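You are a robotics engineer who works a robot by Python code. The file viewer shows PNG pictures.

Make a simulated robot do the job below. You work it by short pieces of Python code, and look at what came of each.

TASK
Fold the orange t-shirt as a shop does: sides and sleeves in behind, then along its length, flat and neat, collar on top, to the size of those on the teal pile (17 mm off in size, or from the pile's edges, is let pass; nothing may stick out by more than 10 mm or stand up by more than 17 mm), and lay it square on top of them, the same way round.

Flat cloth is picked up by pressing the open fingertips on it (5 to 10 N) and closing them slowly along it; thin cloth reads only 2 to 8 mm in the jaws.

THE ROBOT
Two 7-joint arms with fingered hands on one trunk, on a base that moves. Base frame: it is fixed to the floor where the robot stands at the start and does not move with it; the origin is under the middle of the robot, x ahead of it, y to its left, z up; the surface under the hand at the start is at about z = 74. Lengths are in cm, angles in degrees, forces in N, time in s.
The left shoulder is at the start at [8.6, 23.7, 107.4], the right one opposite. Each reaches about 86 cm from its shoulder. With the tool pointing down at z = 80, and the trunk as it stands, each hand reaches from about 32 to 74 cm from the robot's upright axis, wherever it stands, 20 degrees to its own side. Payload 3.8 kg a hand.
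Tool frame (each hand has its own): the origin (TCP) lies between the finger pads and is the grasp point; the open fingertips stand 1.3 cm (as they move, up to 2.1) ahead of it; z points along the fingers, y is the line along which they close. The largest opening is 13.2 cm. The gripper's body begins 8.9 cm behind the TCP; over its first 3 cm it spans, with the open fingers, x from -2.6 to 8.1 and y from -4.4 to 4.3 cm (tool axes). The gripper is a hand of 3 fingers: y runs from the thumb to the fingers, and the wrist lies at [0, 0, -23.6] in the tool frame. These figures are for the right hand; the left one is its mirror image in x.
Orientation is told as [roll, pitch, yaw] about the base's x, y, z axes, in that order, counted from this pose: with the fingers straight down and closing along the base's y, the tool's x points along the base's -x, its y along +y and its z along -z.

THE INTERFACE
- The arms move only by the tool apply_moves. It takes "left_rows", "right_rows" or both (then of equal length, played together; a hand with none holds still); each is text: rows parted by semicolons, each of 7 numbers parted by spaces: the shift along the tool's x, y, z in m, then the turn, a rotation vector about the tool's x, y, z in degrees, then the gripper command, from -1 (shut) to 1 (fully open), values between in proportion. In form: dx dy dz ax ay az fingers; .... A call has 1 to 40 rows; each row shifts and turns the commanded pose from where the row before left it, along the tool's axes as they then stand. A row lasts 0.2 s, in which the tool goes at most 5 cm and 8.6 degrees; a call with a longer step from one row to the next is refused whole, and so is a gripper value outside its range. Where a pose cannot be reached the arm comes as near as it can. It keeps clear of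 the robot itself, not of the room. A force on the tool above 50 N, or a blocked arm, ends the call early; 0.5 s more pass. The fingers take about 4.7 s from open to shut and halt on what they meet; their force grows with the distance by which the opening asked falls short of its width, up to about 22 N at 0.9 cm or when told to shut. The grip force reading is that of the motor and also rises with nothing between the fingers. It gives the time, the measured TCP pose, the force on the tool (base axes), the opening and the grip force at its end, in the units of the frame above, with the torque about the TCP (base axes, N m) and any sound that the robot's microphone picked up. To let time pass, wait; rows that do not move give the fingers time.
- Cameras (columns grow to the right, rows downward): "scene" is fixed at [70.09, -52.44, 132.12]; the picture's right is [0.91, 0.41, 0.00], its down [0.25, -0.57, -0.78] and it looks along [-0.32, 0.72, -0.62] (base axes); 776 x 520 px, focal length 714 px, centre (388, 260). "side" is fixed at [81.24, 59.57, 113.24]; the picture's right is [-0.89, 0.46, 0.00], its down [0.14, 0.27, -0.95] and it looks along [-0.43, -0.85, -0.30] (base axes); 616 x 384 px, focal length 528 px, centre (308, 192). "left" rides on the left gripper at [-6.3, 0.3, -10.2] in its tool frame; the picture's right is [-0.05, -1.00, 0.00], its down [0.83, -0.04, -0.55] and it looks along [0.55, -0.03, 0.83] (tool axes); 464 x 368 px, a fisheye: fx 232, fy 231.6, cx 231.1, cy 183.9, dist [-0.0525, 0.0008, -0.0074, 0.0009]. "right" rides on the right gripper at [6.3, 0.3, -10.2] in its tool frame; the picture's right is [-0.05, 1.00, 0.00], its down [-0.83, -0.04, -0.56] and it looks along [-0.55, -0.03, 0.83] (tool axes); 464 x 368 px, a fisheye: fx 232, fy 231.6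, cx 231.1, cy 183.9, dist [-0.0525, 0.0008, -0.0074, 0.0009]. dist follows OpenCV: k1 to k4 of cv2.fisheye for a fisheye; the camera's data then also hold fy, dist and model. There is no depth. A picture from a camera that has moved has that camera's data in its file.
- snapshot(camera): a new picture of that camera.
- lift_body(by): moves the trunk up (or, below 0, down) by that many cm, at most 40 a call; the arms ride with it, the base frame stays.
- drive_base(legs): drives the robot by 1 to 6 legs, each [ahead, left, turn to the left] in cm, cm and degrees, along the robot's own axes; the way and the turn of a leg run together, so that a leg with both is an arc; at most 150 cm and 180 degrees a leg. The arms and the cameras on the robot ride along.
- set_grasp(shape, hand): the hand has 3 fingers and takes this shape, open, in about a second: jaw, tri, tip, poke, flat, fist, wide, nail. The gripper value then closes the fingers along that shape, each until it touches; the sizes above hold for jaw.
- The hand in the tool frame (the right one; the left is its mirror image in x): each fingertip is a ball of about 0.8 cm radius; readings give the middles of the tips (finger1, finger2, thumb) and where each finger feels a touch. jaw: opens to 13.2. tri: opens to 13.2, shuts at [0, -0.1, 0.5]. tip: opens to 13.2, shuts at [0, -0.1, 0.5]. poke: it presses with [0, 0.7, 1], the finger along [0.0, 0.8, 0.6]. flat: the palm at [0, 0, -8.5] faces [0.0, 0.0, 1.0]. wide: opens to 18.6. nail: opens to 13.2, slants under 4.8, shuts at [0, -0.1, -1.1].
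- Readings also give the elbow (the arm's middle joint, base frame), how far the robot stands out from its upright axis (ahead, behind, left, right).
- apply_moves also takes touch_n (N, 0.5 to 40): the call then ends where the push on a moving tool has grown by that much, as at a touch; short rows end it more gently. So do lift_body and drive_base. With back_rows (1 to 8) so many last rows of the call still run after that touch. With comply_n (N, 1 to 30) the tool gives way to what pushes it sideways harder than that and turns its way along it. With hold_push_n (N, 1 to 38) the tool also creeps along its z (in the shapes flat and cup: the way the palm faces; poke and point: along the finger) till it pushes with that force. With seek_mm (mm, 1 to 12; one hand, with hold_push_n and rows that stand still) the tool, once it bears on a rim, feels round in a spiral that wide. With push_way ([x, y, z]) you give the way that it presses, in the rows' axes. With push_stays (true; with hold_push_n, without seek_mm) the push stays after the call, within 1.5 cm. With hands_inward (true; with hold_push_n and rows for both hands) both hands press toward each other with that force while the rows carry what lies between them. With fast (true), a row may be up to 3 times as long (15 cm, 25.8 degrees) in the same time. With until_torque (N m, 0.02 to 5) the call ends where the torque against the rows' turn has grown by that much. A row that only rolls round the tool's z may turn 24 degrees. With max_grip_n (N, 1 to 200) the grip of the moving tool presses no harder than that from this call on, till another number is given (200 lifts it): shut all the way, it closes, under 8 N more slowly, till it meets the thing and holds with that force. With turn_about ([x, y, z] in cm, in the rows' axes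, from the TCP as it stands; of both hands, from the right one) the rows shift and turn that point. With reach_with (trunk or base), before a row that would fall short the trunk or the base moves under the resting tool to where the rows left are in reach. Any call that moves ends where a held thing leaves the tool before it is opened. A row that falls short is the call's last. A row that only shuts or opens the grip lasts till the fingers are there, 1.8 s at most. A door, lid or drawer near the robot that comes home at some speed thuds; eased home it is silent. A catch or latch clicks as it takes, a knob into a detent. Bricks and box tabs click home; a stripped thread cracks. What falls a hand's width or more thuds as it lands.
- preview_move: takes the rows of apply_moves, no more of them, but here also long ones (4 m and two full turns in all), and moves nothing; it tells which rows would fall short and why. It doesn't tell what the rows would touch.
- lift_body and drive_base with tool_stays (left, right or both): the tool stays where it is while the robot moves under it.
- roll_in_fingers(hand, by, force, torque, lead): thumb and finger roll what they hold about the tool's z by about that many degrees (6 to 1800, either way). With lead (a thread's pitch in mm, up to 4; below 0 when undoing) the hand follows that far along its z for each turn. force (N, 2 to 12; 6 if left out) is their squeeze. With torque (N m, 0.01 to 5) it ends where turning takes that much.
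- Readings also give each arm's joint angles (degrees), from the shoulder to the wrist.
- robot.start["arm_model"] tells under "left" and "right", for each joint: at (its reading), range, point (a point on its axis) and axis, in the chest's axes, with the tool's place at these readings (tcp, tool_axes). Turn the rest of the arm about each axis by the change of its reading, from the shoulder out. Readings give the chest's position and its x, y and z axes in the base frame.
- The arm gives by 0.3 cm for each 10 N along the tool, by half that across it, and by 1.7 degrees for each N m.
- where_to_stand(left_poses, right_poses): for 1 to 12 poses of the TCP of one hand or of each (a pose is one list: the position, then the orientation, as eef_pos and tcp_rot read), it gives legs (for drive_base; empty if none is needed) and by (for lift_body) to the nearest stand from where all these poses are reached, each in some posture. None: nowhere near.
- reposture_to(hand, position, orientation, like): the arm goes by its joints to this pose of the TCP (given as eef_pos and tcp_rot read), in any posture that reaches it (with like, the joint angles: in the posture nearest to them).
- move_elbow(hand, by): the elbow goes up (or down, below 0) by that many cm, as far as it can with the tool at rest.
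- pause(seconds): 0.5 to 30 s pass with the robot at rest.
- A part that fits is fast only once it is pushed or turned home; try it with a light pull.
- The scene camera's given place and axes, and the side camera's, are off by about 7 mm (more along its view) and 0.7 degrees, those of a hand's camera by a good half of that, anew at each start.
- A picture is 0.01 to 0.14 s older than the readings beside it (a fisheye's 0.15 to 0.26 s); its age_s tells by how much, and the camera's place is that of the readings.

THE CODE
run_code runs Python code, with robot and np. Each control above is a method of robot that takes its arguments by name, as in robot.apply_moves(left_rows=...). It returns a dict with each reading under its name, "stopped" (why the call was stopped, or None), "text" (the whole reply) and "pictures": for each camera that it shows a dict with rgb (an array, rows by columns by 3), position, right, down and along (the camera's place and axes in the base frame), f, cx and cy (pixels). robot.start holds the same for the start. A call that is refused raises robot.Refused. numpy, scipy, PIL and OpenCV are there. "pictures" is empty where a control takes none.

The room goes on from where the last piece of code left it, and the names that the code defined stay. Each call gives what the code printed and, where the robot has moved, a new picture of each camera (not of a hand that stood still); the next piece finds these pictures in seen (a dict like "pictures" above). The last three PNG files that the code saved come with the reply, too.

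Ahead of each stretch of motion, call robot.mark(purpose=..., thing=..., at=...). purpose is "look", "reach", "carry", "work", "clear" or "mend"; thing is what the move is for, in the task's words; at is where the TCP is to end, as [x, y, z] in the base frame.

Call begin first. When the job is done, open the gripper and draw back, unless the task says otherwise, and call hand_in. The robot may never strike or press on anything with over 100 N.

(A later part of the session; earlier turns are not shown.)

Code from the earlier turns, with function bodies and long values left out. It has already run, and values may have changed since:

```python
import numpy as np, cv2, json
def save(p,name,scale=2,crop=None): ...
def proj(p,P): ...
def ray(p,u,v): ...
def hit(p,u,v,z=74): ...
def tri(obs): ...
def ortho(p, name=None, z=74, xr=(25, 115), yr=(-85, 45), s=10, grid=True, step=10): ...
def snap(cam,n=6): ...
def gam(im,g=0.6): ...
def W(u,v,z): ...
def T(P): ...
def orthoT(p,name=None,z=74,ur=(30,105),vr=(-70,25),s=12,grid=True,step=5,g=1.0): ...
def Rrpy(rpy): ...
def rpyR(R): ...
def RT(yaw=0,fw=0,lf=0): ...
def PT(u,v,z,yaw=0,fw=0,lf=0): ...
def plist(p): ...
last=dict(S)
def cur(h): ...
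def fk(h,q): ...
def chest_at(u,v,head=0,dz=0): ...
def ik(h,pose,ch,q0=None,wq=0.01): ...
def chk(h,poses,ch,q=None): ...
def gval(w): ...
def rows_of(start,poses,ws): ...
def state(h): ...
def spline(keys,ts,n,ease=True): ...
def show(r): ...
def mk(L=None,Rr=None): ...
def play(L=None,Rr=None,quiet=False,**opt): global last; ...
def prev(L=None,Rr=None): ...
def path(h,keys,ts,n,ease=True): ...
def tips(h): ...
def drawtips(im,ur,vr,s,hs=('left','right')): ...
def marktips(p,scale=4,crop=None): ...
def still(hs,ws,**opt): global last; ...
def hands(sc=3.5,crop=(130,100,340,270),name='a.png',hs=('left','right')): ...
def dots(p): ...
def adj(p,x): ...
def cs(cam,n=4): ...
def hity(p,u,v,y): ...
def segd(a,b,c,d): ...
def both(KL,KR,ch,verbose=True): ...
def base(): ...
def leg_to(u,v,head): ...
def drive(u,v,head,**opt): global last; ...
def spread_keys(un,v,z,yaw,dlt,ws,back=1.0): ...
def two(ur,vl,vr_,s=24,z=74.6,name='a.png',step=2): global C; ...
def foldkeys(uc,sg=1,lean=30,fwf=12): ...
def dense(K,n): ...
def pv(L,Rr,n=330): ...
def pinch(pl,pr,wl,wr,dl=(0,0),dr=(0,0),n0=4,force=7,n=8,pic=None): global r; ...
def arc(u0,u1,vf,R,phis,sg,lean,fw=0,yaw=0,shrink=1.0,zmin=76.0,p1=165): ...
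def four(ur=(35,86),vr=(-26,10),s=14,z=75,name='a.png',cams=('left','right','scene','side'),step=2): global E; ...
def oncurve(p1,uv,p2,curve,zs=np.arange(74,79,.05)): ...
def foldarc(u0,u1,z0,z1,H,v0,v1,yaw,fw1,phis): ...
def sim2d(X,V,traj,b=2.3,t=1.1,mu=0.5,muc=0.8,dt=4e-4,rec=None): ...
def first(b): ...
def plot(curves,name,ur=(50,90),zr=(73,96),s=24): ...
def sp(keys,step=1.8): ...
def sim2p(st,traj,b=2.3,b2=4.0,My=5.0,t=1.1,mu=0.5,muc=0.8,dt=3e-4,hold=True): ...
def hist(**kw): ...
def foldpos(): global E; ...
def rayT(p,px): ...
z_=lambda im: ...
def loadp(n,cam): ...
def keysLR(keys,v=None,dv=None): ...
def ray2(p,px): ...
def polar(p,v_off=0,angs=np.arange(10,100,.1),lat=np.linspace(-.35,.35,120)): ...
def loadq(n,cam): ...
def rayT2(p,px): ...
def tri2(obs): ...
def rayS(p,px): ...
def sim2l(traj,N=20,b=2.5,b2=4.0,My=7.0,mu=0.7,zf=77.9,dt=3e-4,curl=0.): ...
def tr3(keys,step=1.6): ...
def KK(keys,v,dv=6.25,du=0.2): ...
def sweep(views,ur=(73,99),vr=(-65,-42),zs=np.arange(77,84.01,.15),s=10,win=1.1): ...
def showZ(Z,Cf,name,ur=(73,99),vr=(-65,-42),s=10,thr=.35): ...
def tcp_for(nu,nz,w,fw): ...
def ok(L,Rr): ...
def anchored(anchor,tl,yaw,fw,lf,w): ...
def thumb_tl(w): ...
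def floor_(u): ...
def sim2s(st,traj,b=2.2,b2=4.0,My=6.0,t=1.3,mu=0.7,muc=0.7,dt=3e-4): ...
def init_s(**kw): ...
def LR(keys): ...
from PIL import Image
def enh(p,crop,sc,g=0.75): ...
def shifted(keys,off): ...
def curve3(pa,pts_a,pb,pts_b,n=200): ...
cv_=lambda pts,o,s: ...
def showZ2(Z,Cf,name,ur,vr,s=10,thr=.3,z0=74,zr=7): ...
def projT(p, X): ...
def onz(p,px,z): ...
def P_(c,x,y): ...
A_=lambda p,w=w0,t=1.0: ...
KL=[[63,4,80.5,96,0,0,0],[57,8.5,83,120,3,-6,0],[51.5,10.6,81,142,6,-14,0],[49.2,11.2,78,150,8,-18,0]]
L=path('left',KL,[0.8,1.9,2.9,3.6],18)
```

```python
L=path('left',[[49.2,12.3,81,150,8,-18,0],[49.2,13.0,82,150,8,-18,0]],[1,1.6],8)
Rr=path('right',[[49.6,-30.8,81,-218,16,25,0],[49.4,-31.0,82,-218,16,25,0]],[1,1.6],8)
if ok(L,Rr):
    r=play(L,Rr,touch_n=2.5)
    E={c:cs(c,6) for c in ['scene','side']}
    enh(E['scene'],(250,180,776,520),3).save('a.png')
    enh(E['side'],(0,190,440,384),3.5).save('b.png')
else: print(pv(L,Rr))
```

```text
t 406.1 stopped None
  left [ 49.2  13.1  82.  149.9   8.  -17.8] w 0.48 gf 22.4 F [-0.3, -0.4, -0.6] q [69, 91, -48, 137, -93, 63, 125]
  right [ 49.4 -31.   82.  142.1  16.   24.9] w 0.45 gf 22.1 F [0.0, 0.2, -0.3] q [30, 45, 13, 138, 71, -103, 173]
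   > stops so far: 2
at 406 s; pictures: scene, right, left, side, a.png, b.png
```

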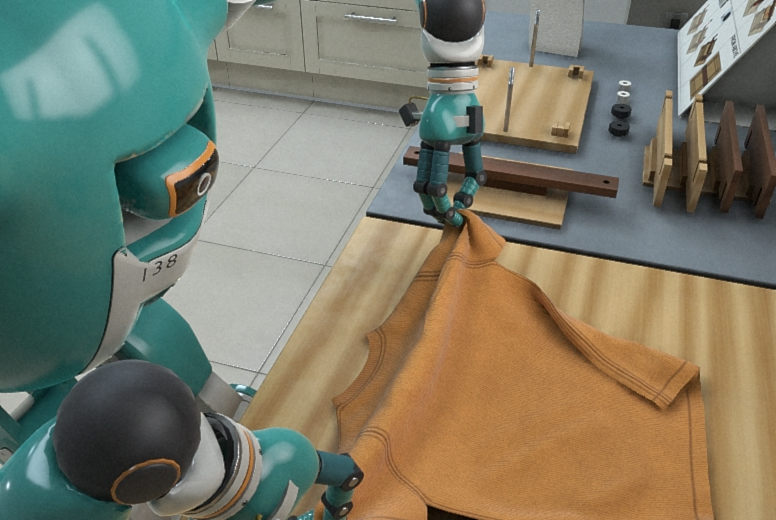

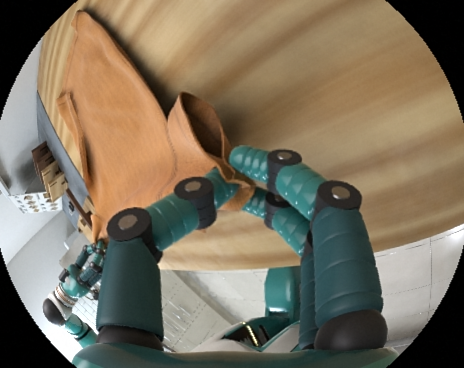

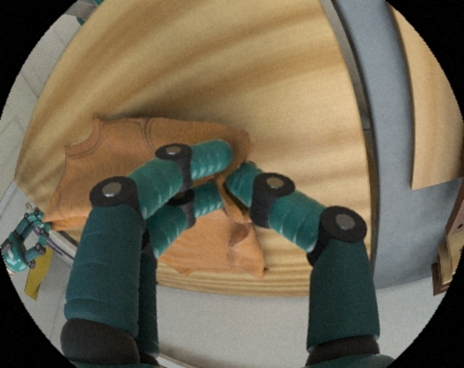

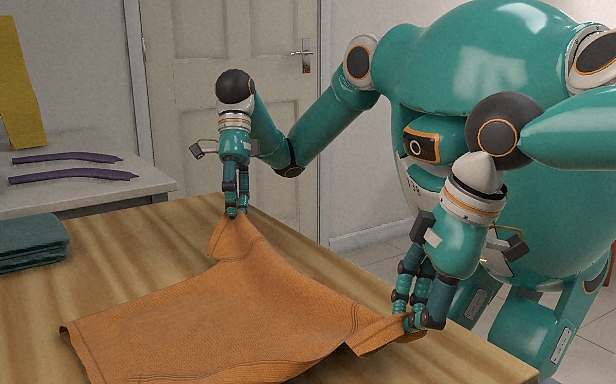

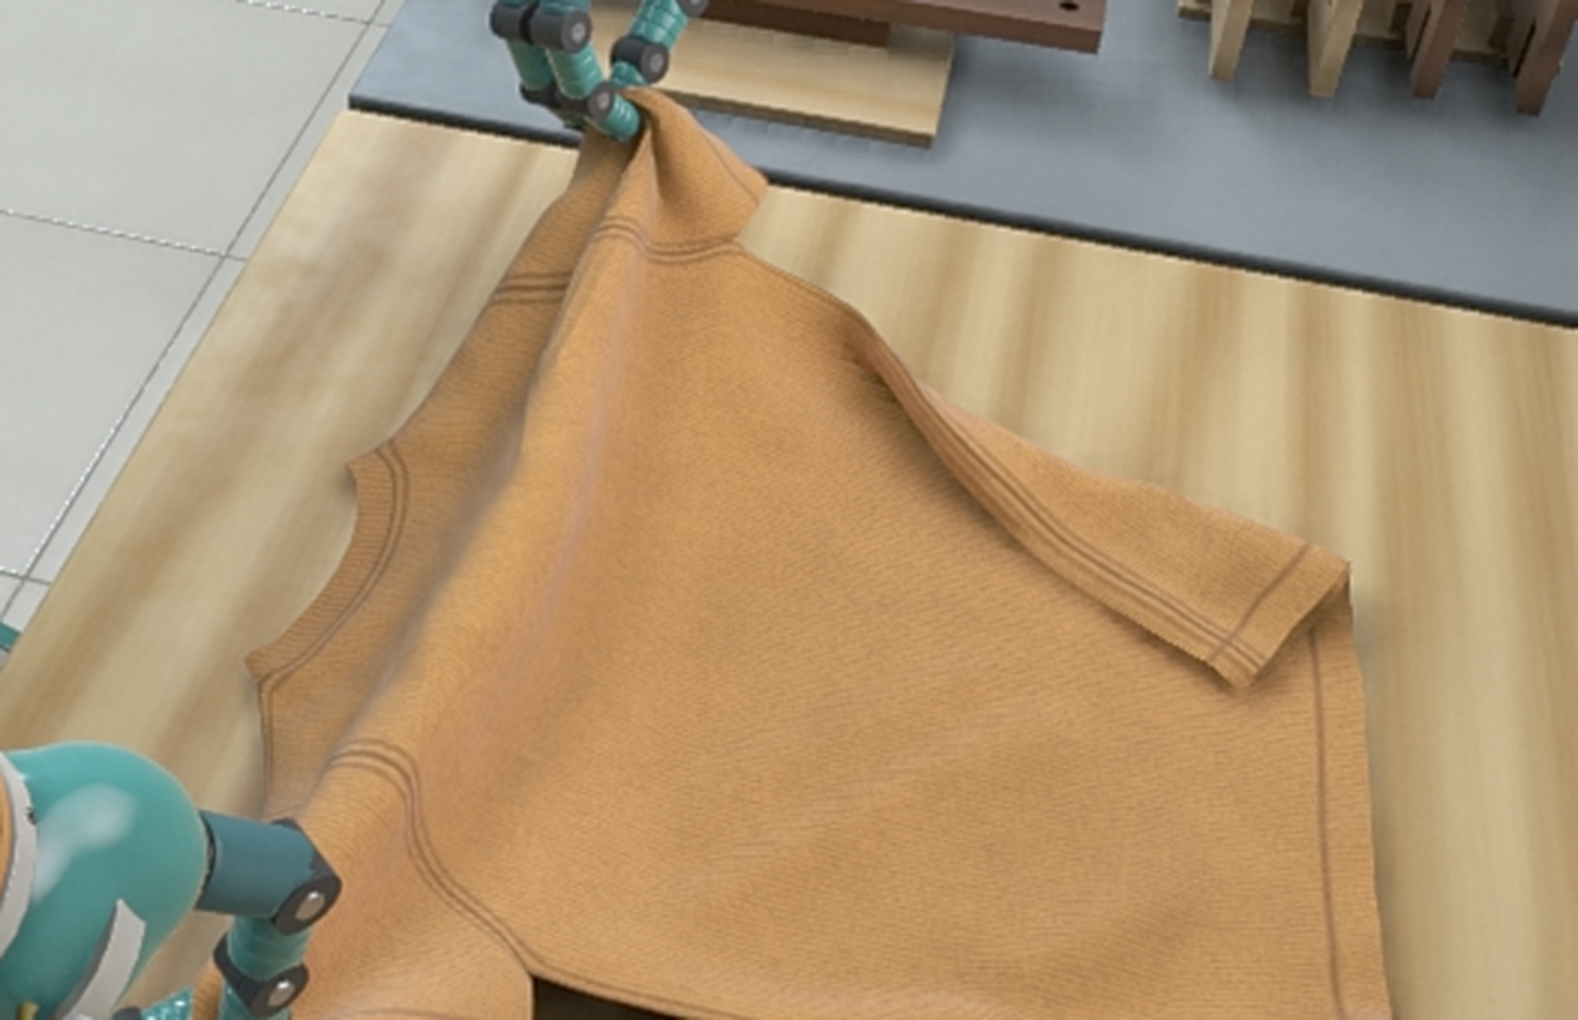

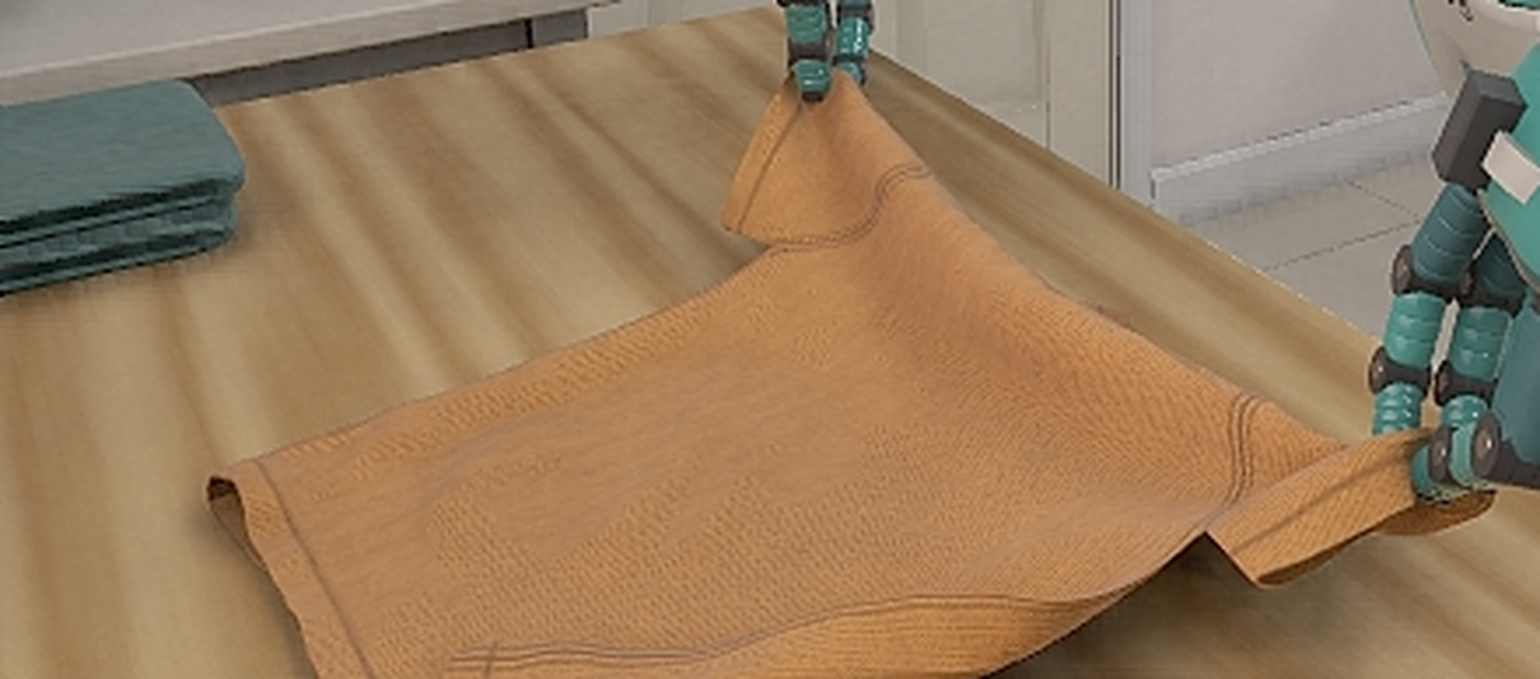

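```python
KL=[[51.8,13.2,79,150,7,-16,0],[53.2,13.4,76.2,150,6,-14,0]]
KR=[[51.8,-31.1,79,-214,14,25,0],[53.0,-31.2,76.3,-212,12,25,0]]
L=path('left',KL,[1,2],10);Rr=path('right',KR,[1,2],10)
if ok(L,Rr):
    r=play(L,Rr)
    E={c:cs(c,6) for c in ['scene','side']}
    enh(E['scene'],(250,180,776,520),3).save('a.png')
    enh(E['side'],(0,190,440,384),3.5).save('b.png')
else: print(pv(L,Rr))
```

```text
t 409.0 stopped None
  left [ 53.2  13.4  76.2 150.3   6.2 -14.4] w 0.48 gf 22.0 F [-0.2, -0.3, 0.0] q [69, 80, -53, 126, -100, 67, 122]
  right [ 52.9 -31.1  76.3 147.7  12.   25. ] w 0.42 gf 21.9 F [-0.1, 0.1, 0.0] q [31, 44, 5, 125, 66, -98, 159]
   > stops so far: 2
at 409 s; pictures: scene, right, left, side, a.png, b.png
```

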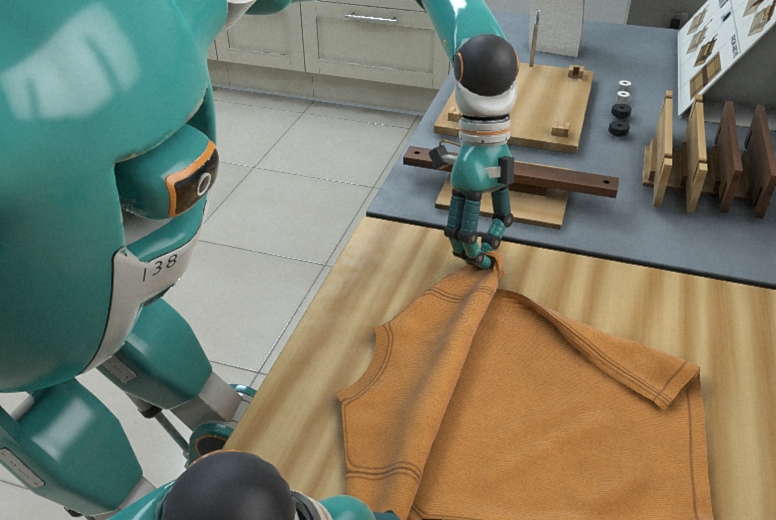

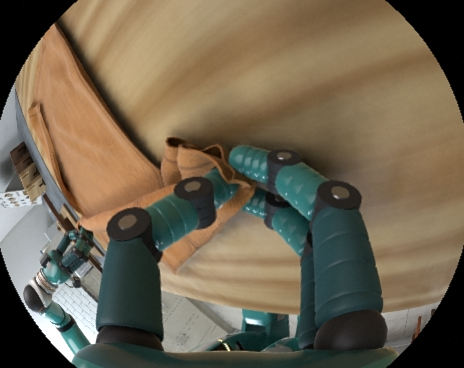

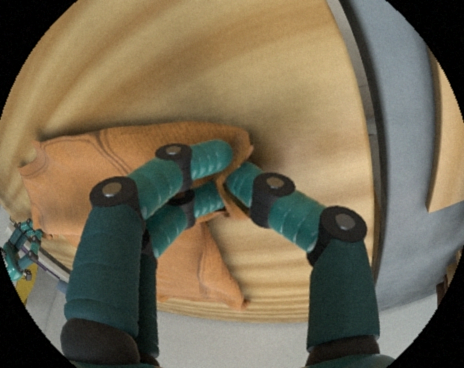

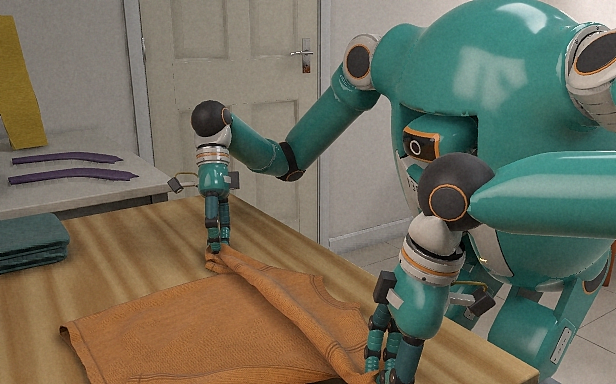

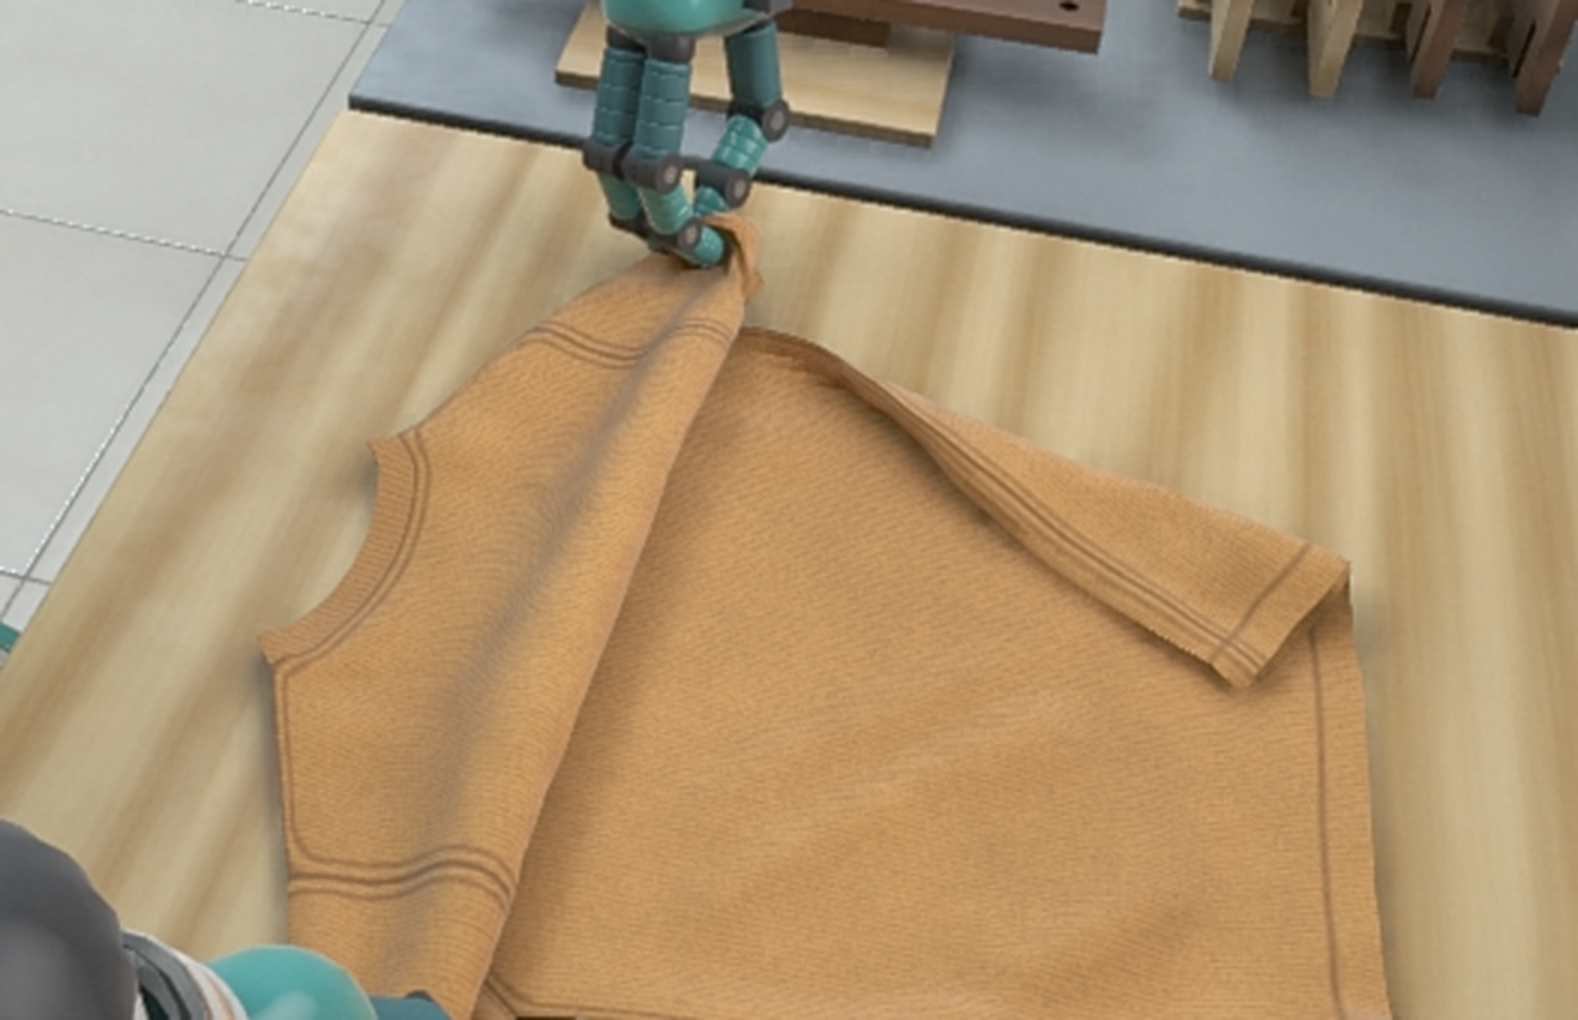

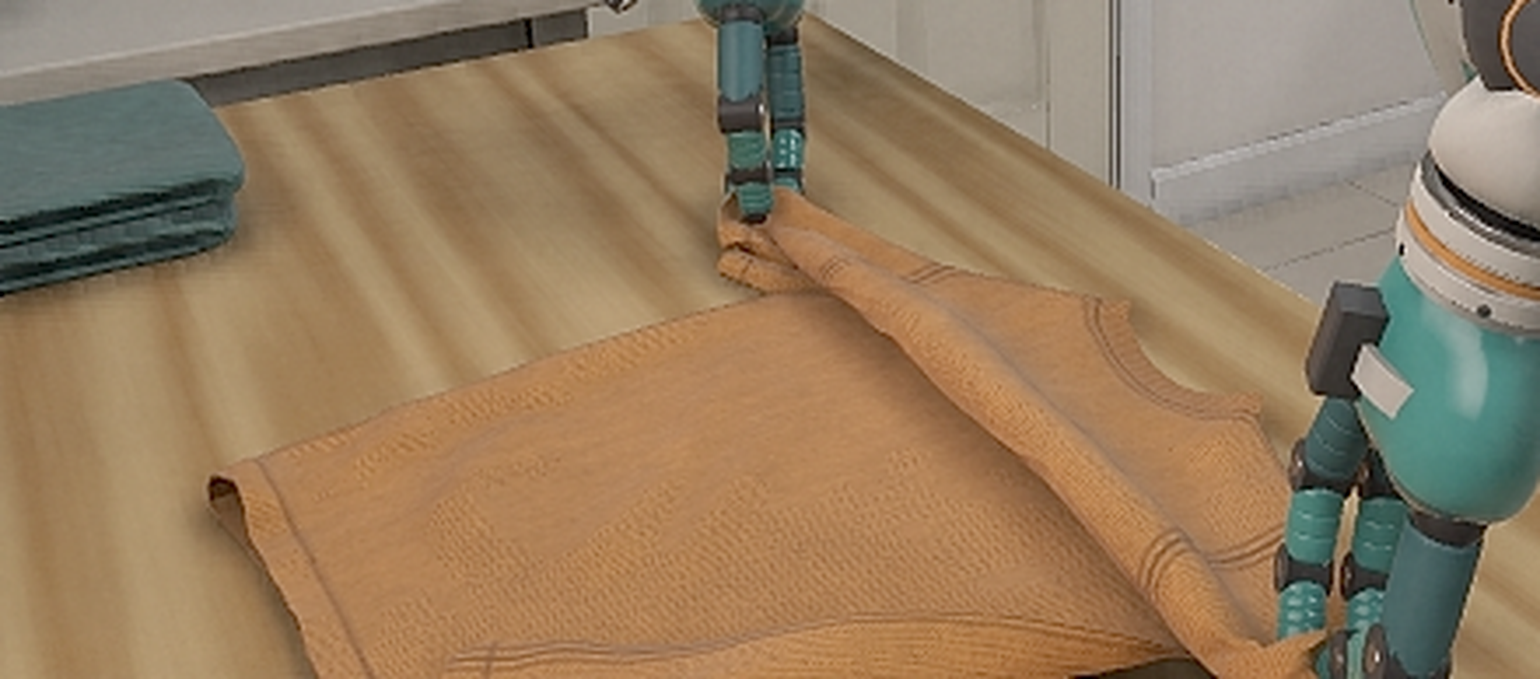

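```python
KL=[[50,13.6,75.9,152,6,-14,0],[46.6,13.6,75.9,154,5,-14,0]]
KR=[[49.8,-31.3,76.1,-211,11,25,0],[46.4,-31.3,76.1,-208,10,25,0]]
L=path('left',KL,[1,2],12);Rr=path('right',KR,[1,2],12)
if ok(L,Rr):
    r=play(L,Rr)
    E={c:cs(c,6) for c in ['scene','side']}
    enh(E['scene'],(220,180,776,520),2.8).save('a.png')
    enh(E['side'],(0,190,470,384),3.3).save('b.png')
else: print(pv(L,Rr))
```

```text
t 414.5 stopped None
  left [ 46.6  13.6  75.9 153.9   4.6 -13.9] w 0.48 gf 22.2 F [0.2, -0.4, -0.6] q [65, 87, -54, 137, -104, 64, 132]
  right [ 46.4 -31.3  76.1 152.1   9.8  25. ] w 0.42 gf 22.6 F [0.2, 0.3, -0.1] q [21, 45, 9, 136, 68, -98, 158]
   > stops so far: 2
at 414 s; pictures: scene, right, left, side, a.png, b.png
```

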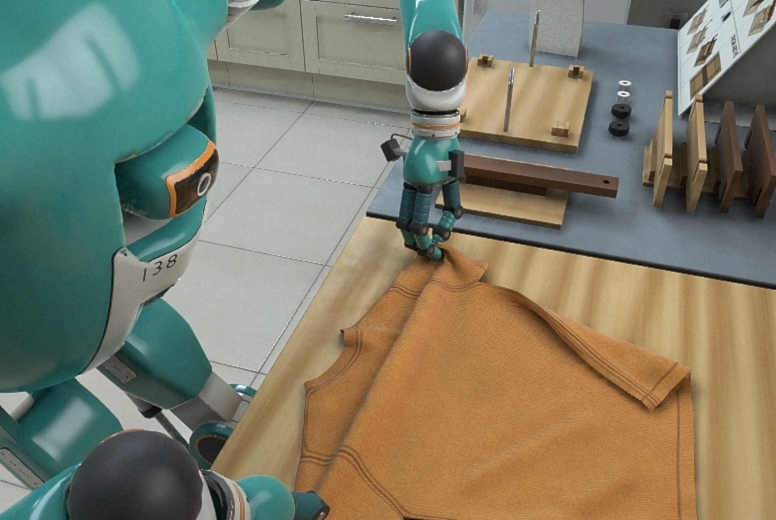

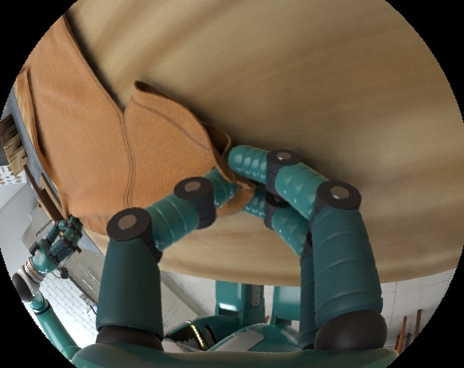

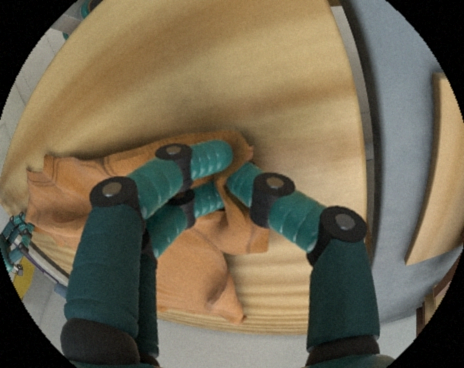

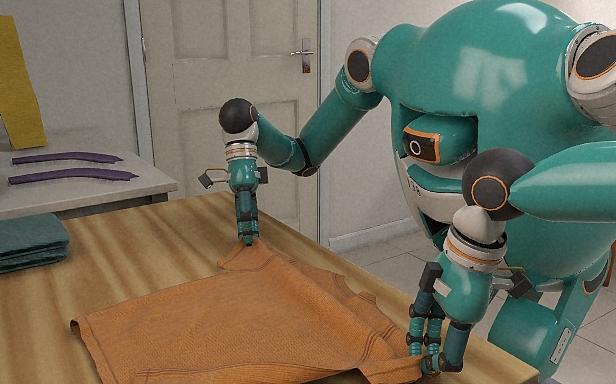

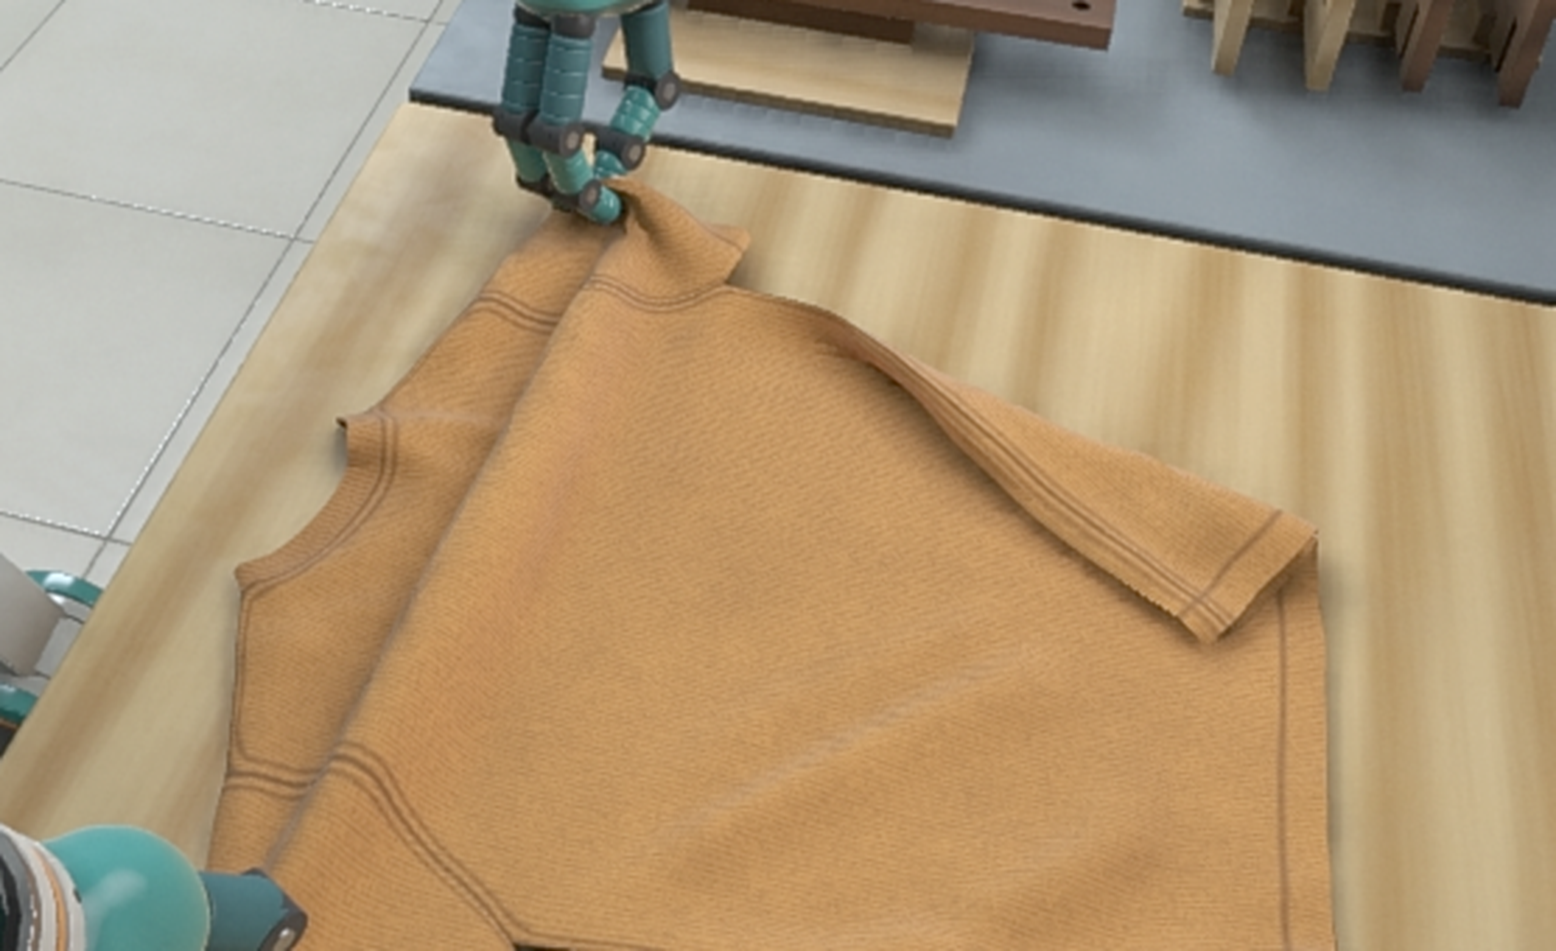

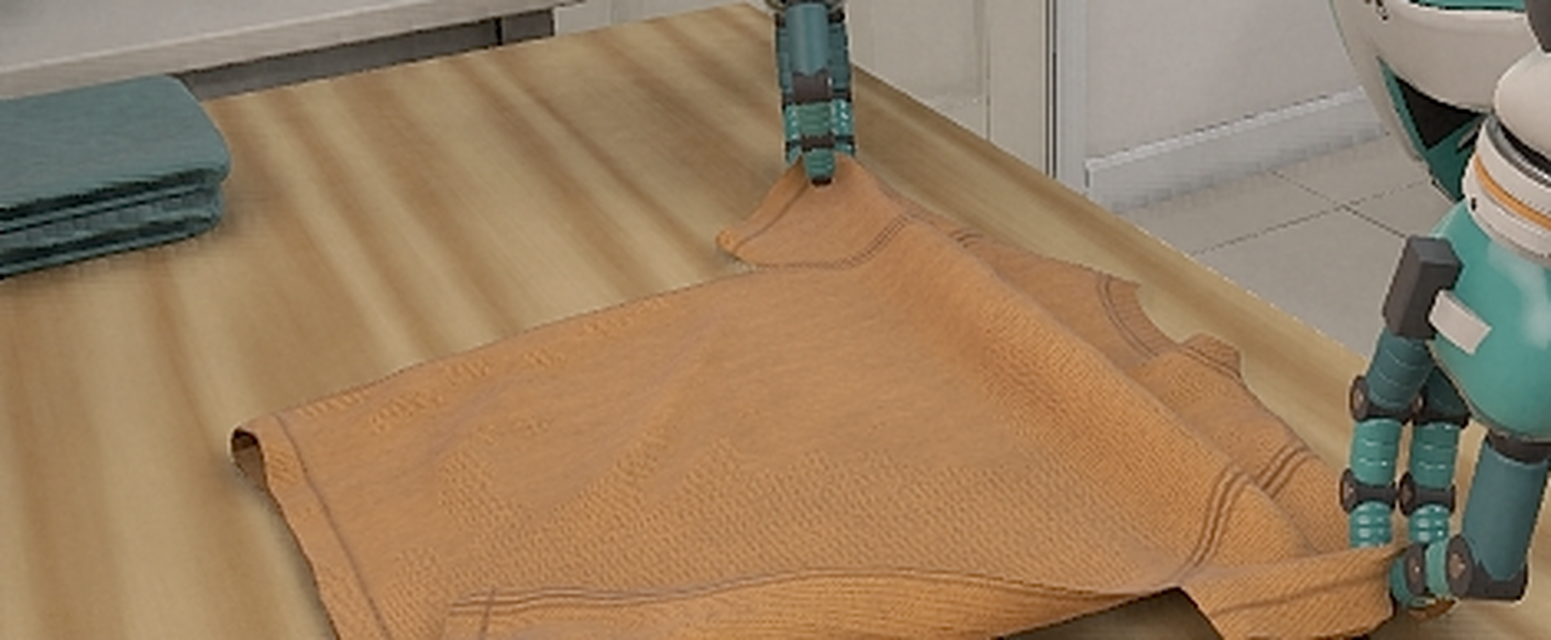

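```python
ims=[orthoT(E[c],ur=(34,86),vr=(-36,18),s=15,z=74.5,step=2) for c in ['scene','side']]
Image.fromarray(np.hstack(ims)).save('a.png')
print('flap corner',tri2([(E['scene'],(220+1208/2.8,180+642/2.8)),(E['side'],(450/3.3,190+603/3.3))]))
```

```text
flap corner (array([75.2, -4.7, 74.7]), [0.12, 0.12])
at 414 s; pictures: a.png
```

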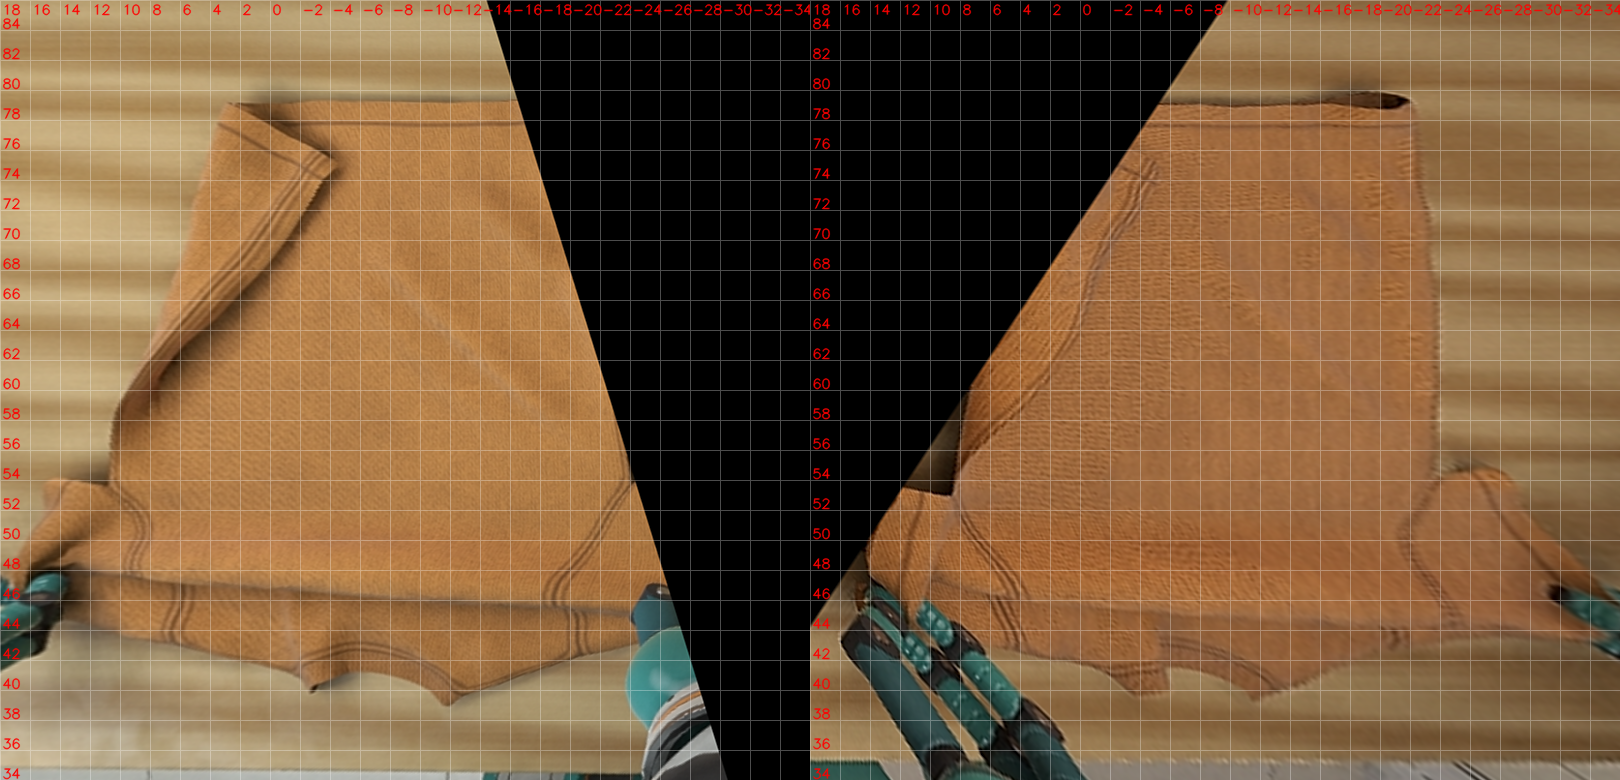

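```python
robot.mark(purpose='clear',thing='orange t-shirt sleeve',at=[float(x) for x in W(46,-32,82)])
L=path('left',[[46.6,12.9,76.0,154,5,-14,0]],[1],6)
Rr=path('right',[[46.2,-31.6,76.7,-208,10,25,2.6]],[1],6)
r=play(L,Rr,quiet=True)
KR=[[45.4,-32.8,80.5,-205,8,22,3.4],[44.5,-22,84,-192,-4,10,7],[43,-7,80,-180,-15,0,10]]
Rr=path('right',KR,[0.8,2.0,3.4],17)
if ok(None,Rr):
    robot.mark(purpose='mend',thing='orange t-shirt collar',at=[float(x) for x in W(38.3,-7,75.5)])
    r=play(None,Rr)
    four(ur=(34,60),vr=(-36,18),s=14,z=74.6,name='b.png',cams=('right','scene'))
    print(tips('right'))
else: print(pv(None,Rr))
```

```text
right hand would fall short: row 8, 9, 10, 11, 12, 13, 14, 15, 17 (row 8: joint 6, 7 at its end (1 is at the shoulder); short by 2.1 cm and 3.0 degrees; another posture of the arm reaches the last pose; with reach_with the robot looks for a place from which the rows are in reach)
right hand would fall short: row 8, 9, 10, 11, 12, 13, 14, 15, 17 (row 8: joint 6, 7 at its end (1 is at the shoulder); short by 2.1 cm and 3.0 degrees; another posture of the arm reaches the last pose; with reach_with the robot looks for a place from which the rows are in reach)
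at 416 s; pictures: scene, right, left, side
```

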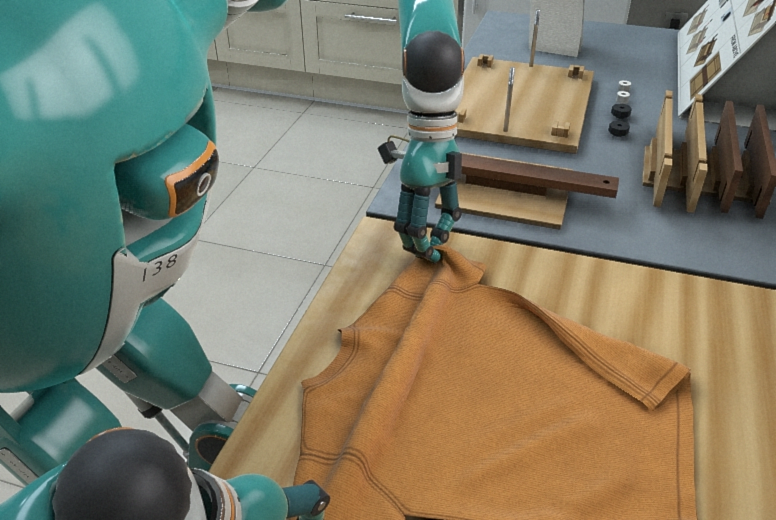

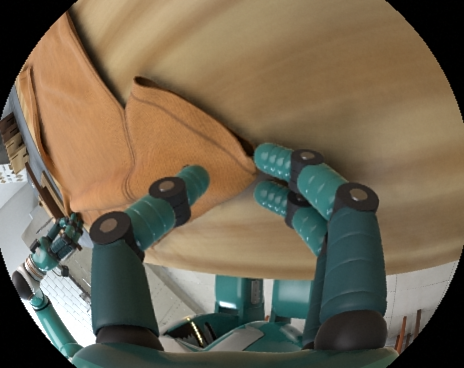

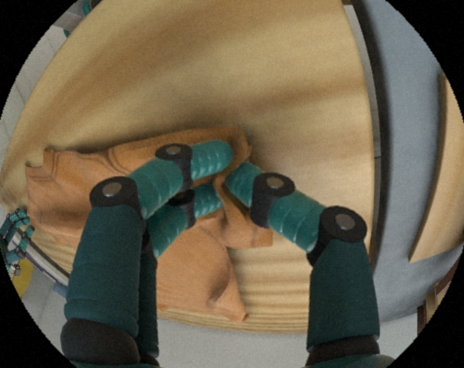

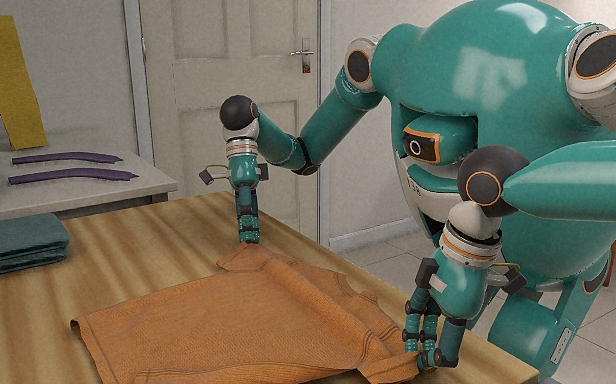

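```python
print(last['right_joint angles'],state('right'))
am=robot.start['arm_model']['right']; print(np.round(am['range']))
def test(yaw,fw,lf,ymid):
    KR=[[45.6,-32.8,80.5,-200,8,20,3.4],[45.5,-22,84,ymid,2,8,7],[43,-7,80,yaw,fw,lf,10],[43,-7,75.6,yaw,fw,lf,10],[38.3,-7,75.6,yaw,fw,lf,10]]
    Rr=path('right',KR,[0.8,2.4,4.2,5,6],32)
    t=robot.preview_move(**mk(None,Rr))['text']
    return t[:200]
for a in [(-180,0,0,-170),(-180,-8,0,-160),(-90,-5,0,-140),(-90,-15,0,-140),(0,-5,0,-110)]:
    try: print(a,test(*a))
    except Exception as e: print(a,str(e)[:150])
```

```text
[20.8, 45.5, 10.7, 136.2, 69.6, -98.4, 157.8] [ 46.18 -31.72  76.63 152.18  10.21  25.12   2.6 ]
[[ -66.  170.]
 [ -23.  147.]
 [-147.  147.]
 [   2.  144.]
 [-164.  164.]
 [-115.  115.]
 [-172.  172.]]
(-180, 0, 0, -170) right hand would fall short: row 16, 17, 18, 19, 20, 21, 31 (row 16: joint 6, 7 at its end (1 is at the shoulder); short by 2.3 cm and 2.0 degrees; another posture of the arm reaches the last pose; wi
(-180, -8, 0, -160) every row is in reach
right fingertips at the last pose, as now bent (base frame): [[40.2, -4.6, 75.0], [37.8, -4.8, 75.4], [38.5, -0.4, 75.3]]
(-90, -5, 0, -140) every row is in reach
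right fingertips at the last pose, as now bent (base frame): [[40.7, -1.2, 75.0], [41.0, -3.6, 75.0], [36.6, -2.9, 75.5]]
(-90, -15, 0, -140) every row is in reach
right fingertips at the last pose, as now bent (base frame): [[40.5, -1.2, 74.7], [40.8, -3.6, 74.7], [36.6, -2.9, 75.9]]
(0, -5, 0, -110) every row is in reach
right fingertips at the last pose, as now bent (base frame): [[37.3, -0.7, 75.3], [39.7, -0.4, 75.1], [39.0, -4.8, 75.3]]
at 418 s; pictures: scene, side
```

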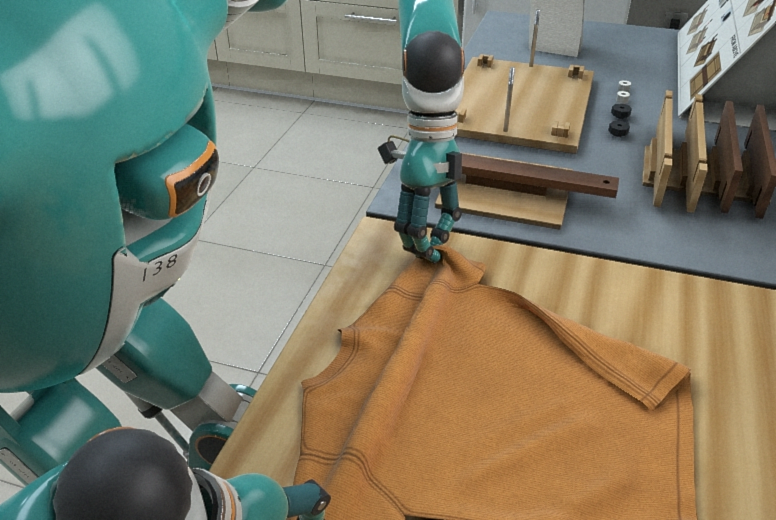

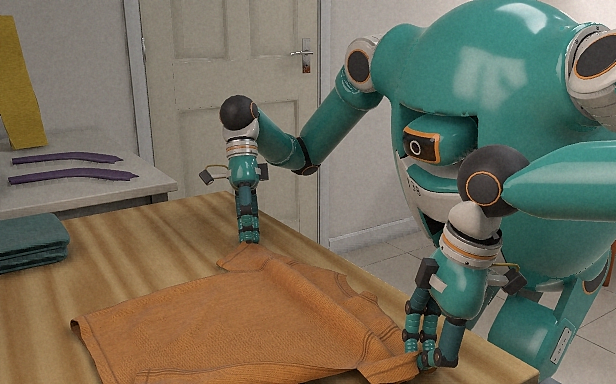

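```python
KR=[[45.6,-32.8,80.5,-200,8,20,3.4],[45.5,-22,84,-160,2,8,7],[43,-7,79.5,-176,-8,0,10]]
Rr=path('right',KR,[0.8,2.4,4.2],21)
if ok(None,Rr):
    robot.mark(purpose='mend',thing='orange t-shirt collar',at=[float(x) for x in W(38.3,-7,75.5)])
    r=play(None,Rr)
    four(ur=(34,60),vr=(-36,18),s=14,z=74.6,name='b.png',cams=('right','side'))
    print(tips('right'))
else: print(pv(None,Rr))
```

```text
right hand would fall short: row 18, 19, 20, 21 (row 18: joint 6, 7 at its end (1 is at the shoulder); short by 1.8 cm and 3.0 degrees; another posture of the arm reaches the last pose; with reach_with the robot looks for a place from which the rows are in reach)
right hand would fall short: row 18, 19, 20, 21 (row 18: joint 6, 7 at its end (1 is at the shoulder); short by 1.8 cm and 3.0 degrees; another posture of the arm reaches the last pose; with reach_with the robot looks for a place from which the rows are in reach)
at 421 s; pictures: scene, side
```

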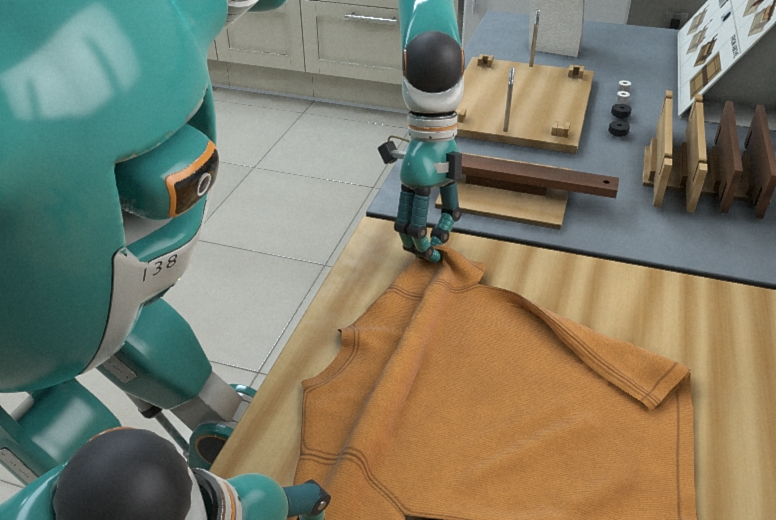

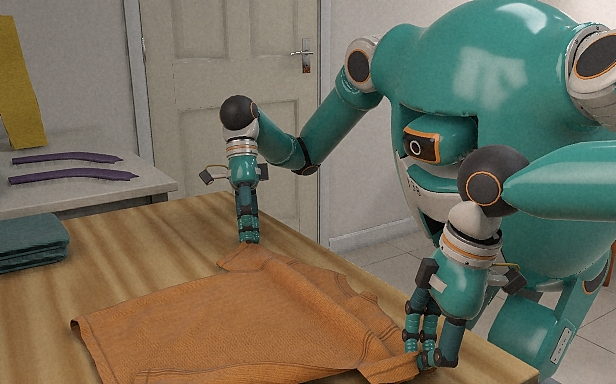

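```python
KR=[[45.6,-32.8,80.5,-190,8,18,3.4],[45.5,-23,84.5,-110,2,6,7],[43.2,-10,82.5,-30,-4,1,9.5],[43,-7,79.5,0,-5,0,10]]
Rr=path('right',KR,[0.8,2.9,5.0,6.2],31)
if ok(None,Rr):
    robot.mark(purpose='mend',thing='orange t-shirt collar',at=[float(x) for x in W(38.3,-7,75.5)])
    r=play(None,Rr)
    four(ur=(34,60),vr=(-36,18),s=14,z=74.6,name='b.png',cams=('right','side'))
    print(tips('right'))
else: print(pv(None,Rr))
```

```text
Traceback (most recent call last):
  File "code174", line 5, in <module>
    r=play(None,Rr)
  File "code6", line 38, in play
    r=robot.apply_moves(**mk(L,Rr),**opt); last=r
Refused: row 10 steps farther than a row can; nothing moved
at 423 s; pictures: scene, side
```

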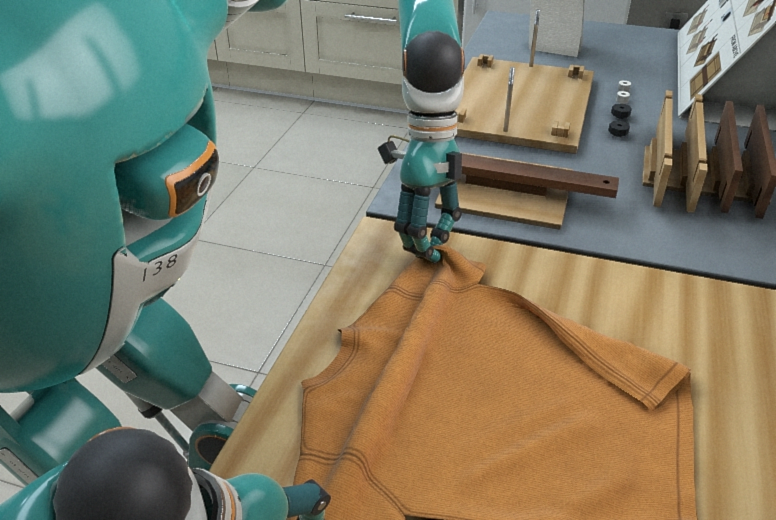

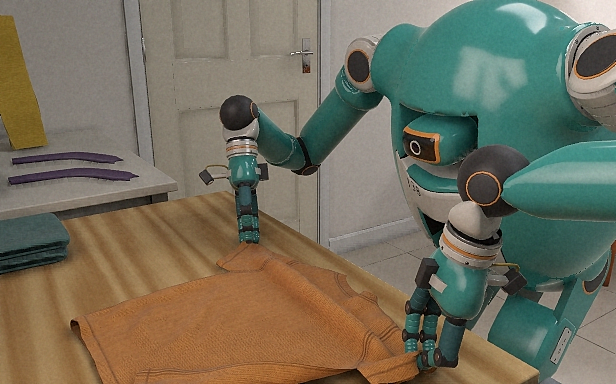

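```python
from scipy.spatial.transform import Rotation as Rot_
def maxstep(h,K):
    Ks=[state(h)]+list(K); P=[PT(*k[:6]) for k in Ks]
    return max(np.linalg.norm(P[i+1][0]-P[i][0]) for i in range(len(K))), max(np.degrees(Rot_.from_matrix(P[i][1].T@P[i+1][1]).magnitude()) for i in range(len(K)))
def auto(h,keys,ts,n0=4,ease=True,deg=8.3,cm=4.5):
    for n in range(n0,41):
        K=path(h,keys,ts,n,ease); a,b=maxstep(h,K)
        if a<cm and b<deg: return K
    raise Exception('too long')
Rr=auto('right',KR,[0.8,2.9,5.0,6.2],n0=28); print(len(Rr))
if ok(None,Rr):
    r=play(None,Rr)
    four(ur=(34,60),vr=(-36,18),s=14,z=74.6,name='b.png',cams=('right','side'))
    print(tips('right'))
else: print(pv(None,Rr))
```

```text
35
t 432.7 stopped None
  left [ 46.6  12.9  76.  154.1   5.2 -13.9] w 0.48 gf 22.0 F [0.1, 0.0, -0.4] q [65, 85, -54, 138, -105, 65, 135]
  right [43.  -6.9 79.6 -0.3 -5.1 -0.1] w 9.96 gf 0.0 F [0.8, 0.0, 1.0] q [97, 34, -68, 119, 83, -96, 15]
   > stops so far: 2
[[ 41.88  -1.27  79.09]
 [ 44.26  -1.19  78.83]
 [ 42.95 -12.82  79.08]]
at 433 s; pictures: scene, right, side, b.png
```

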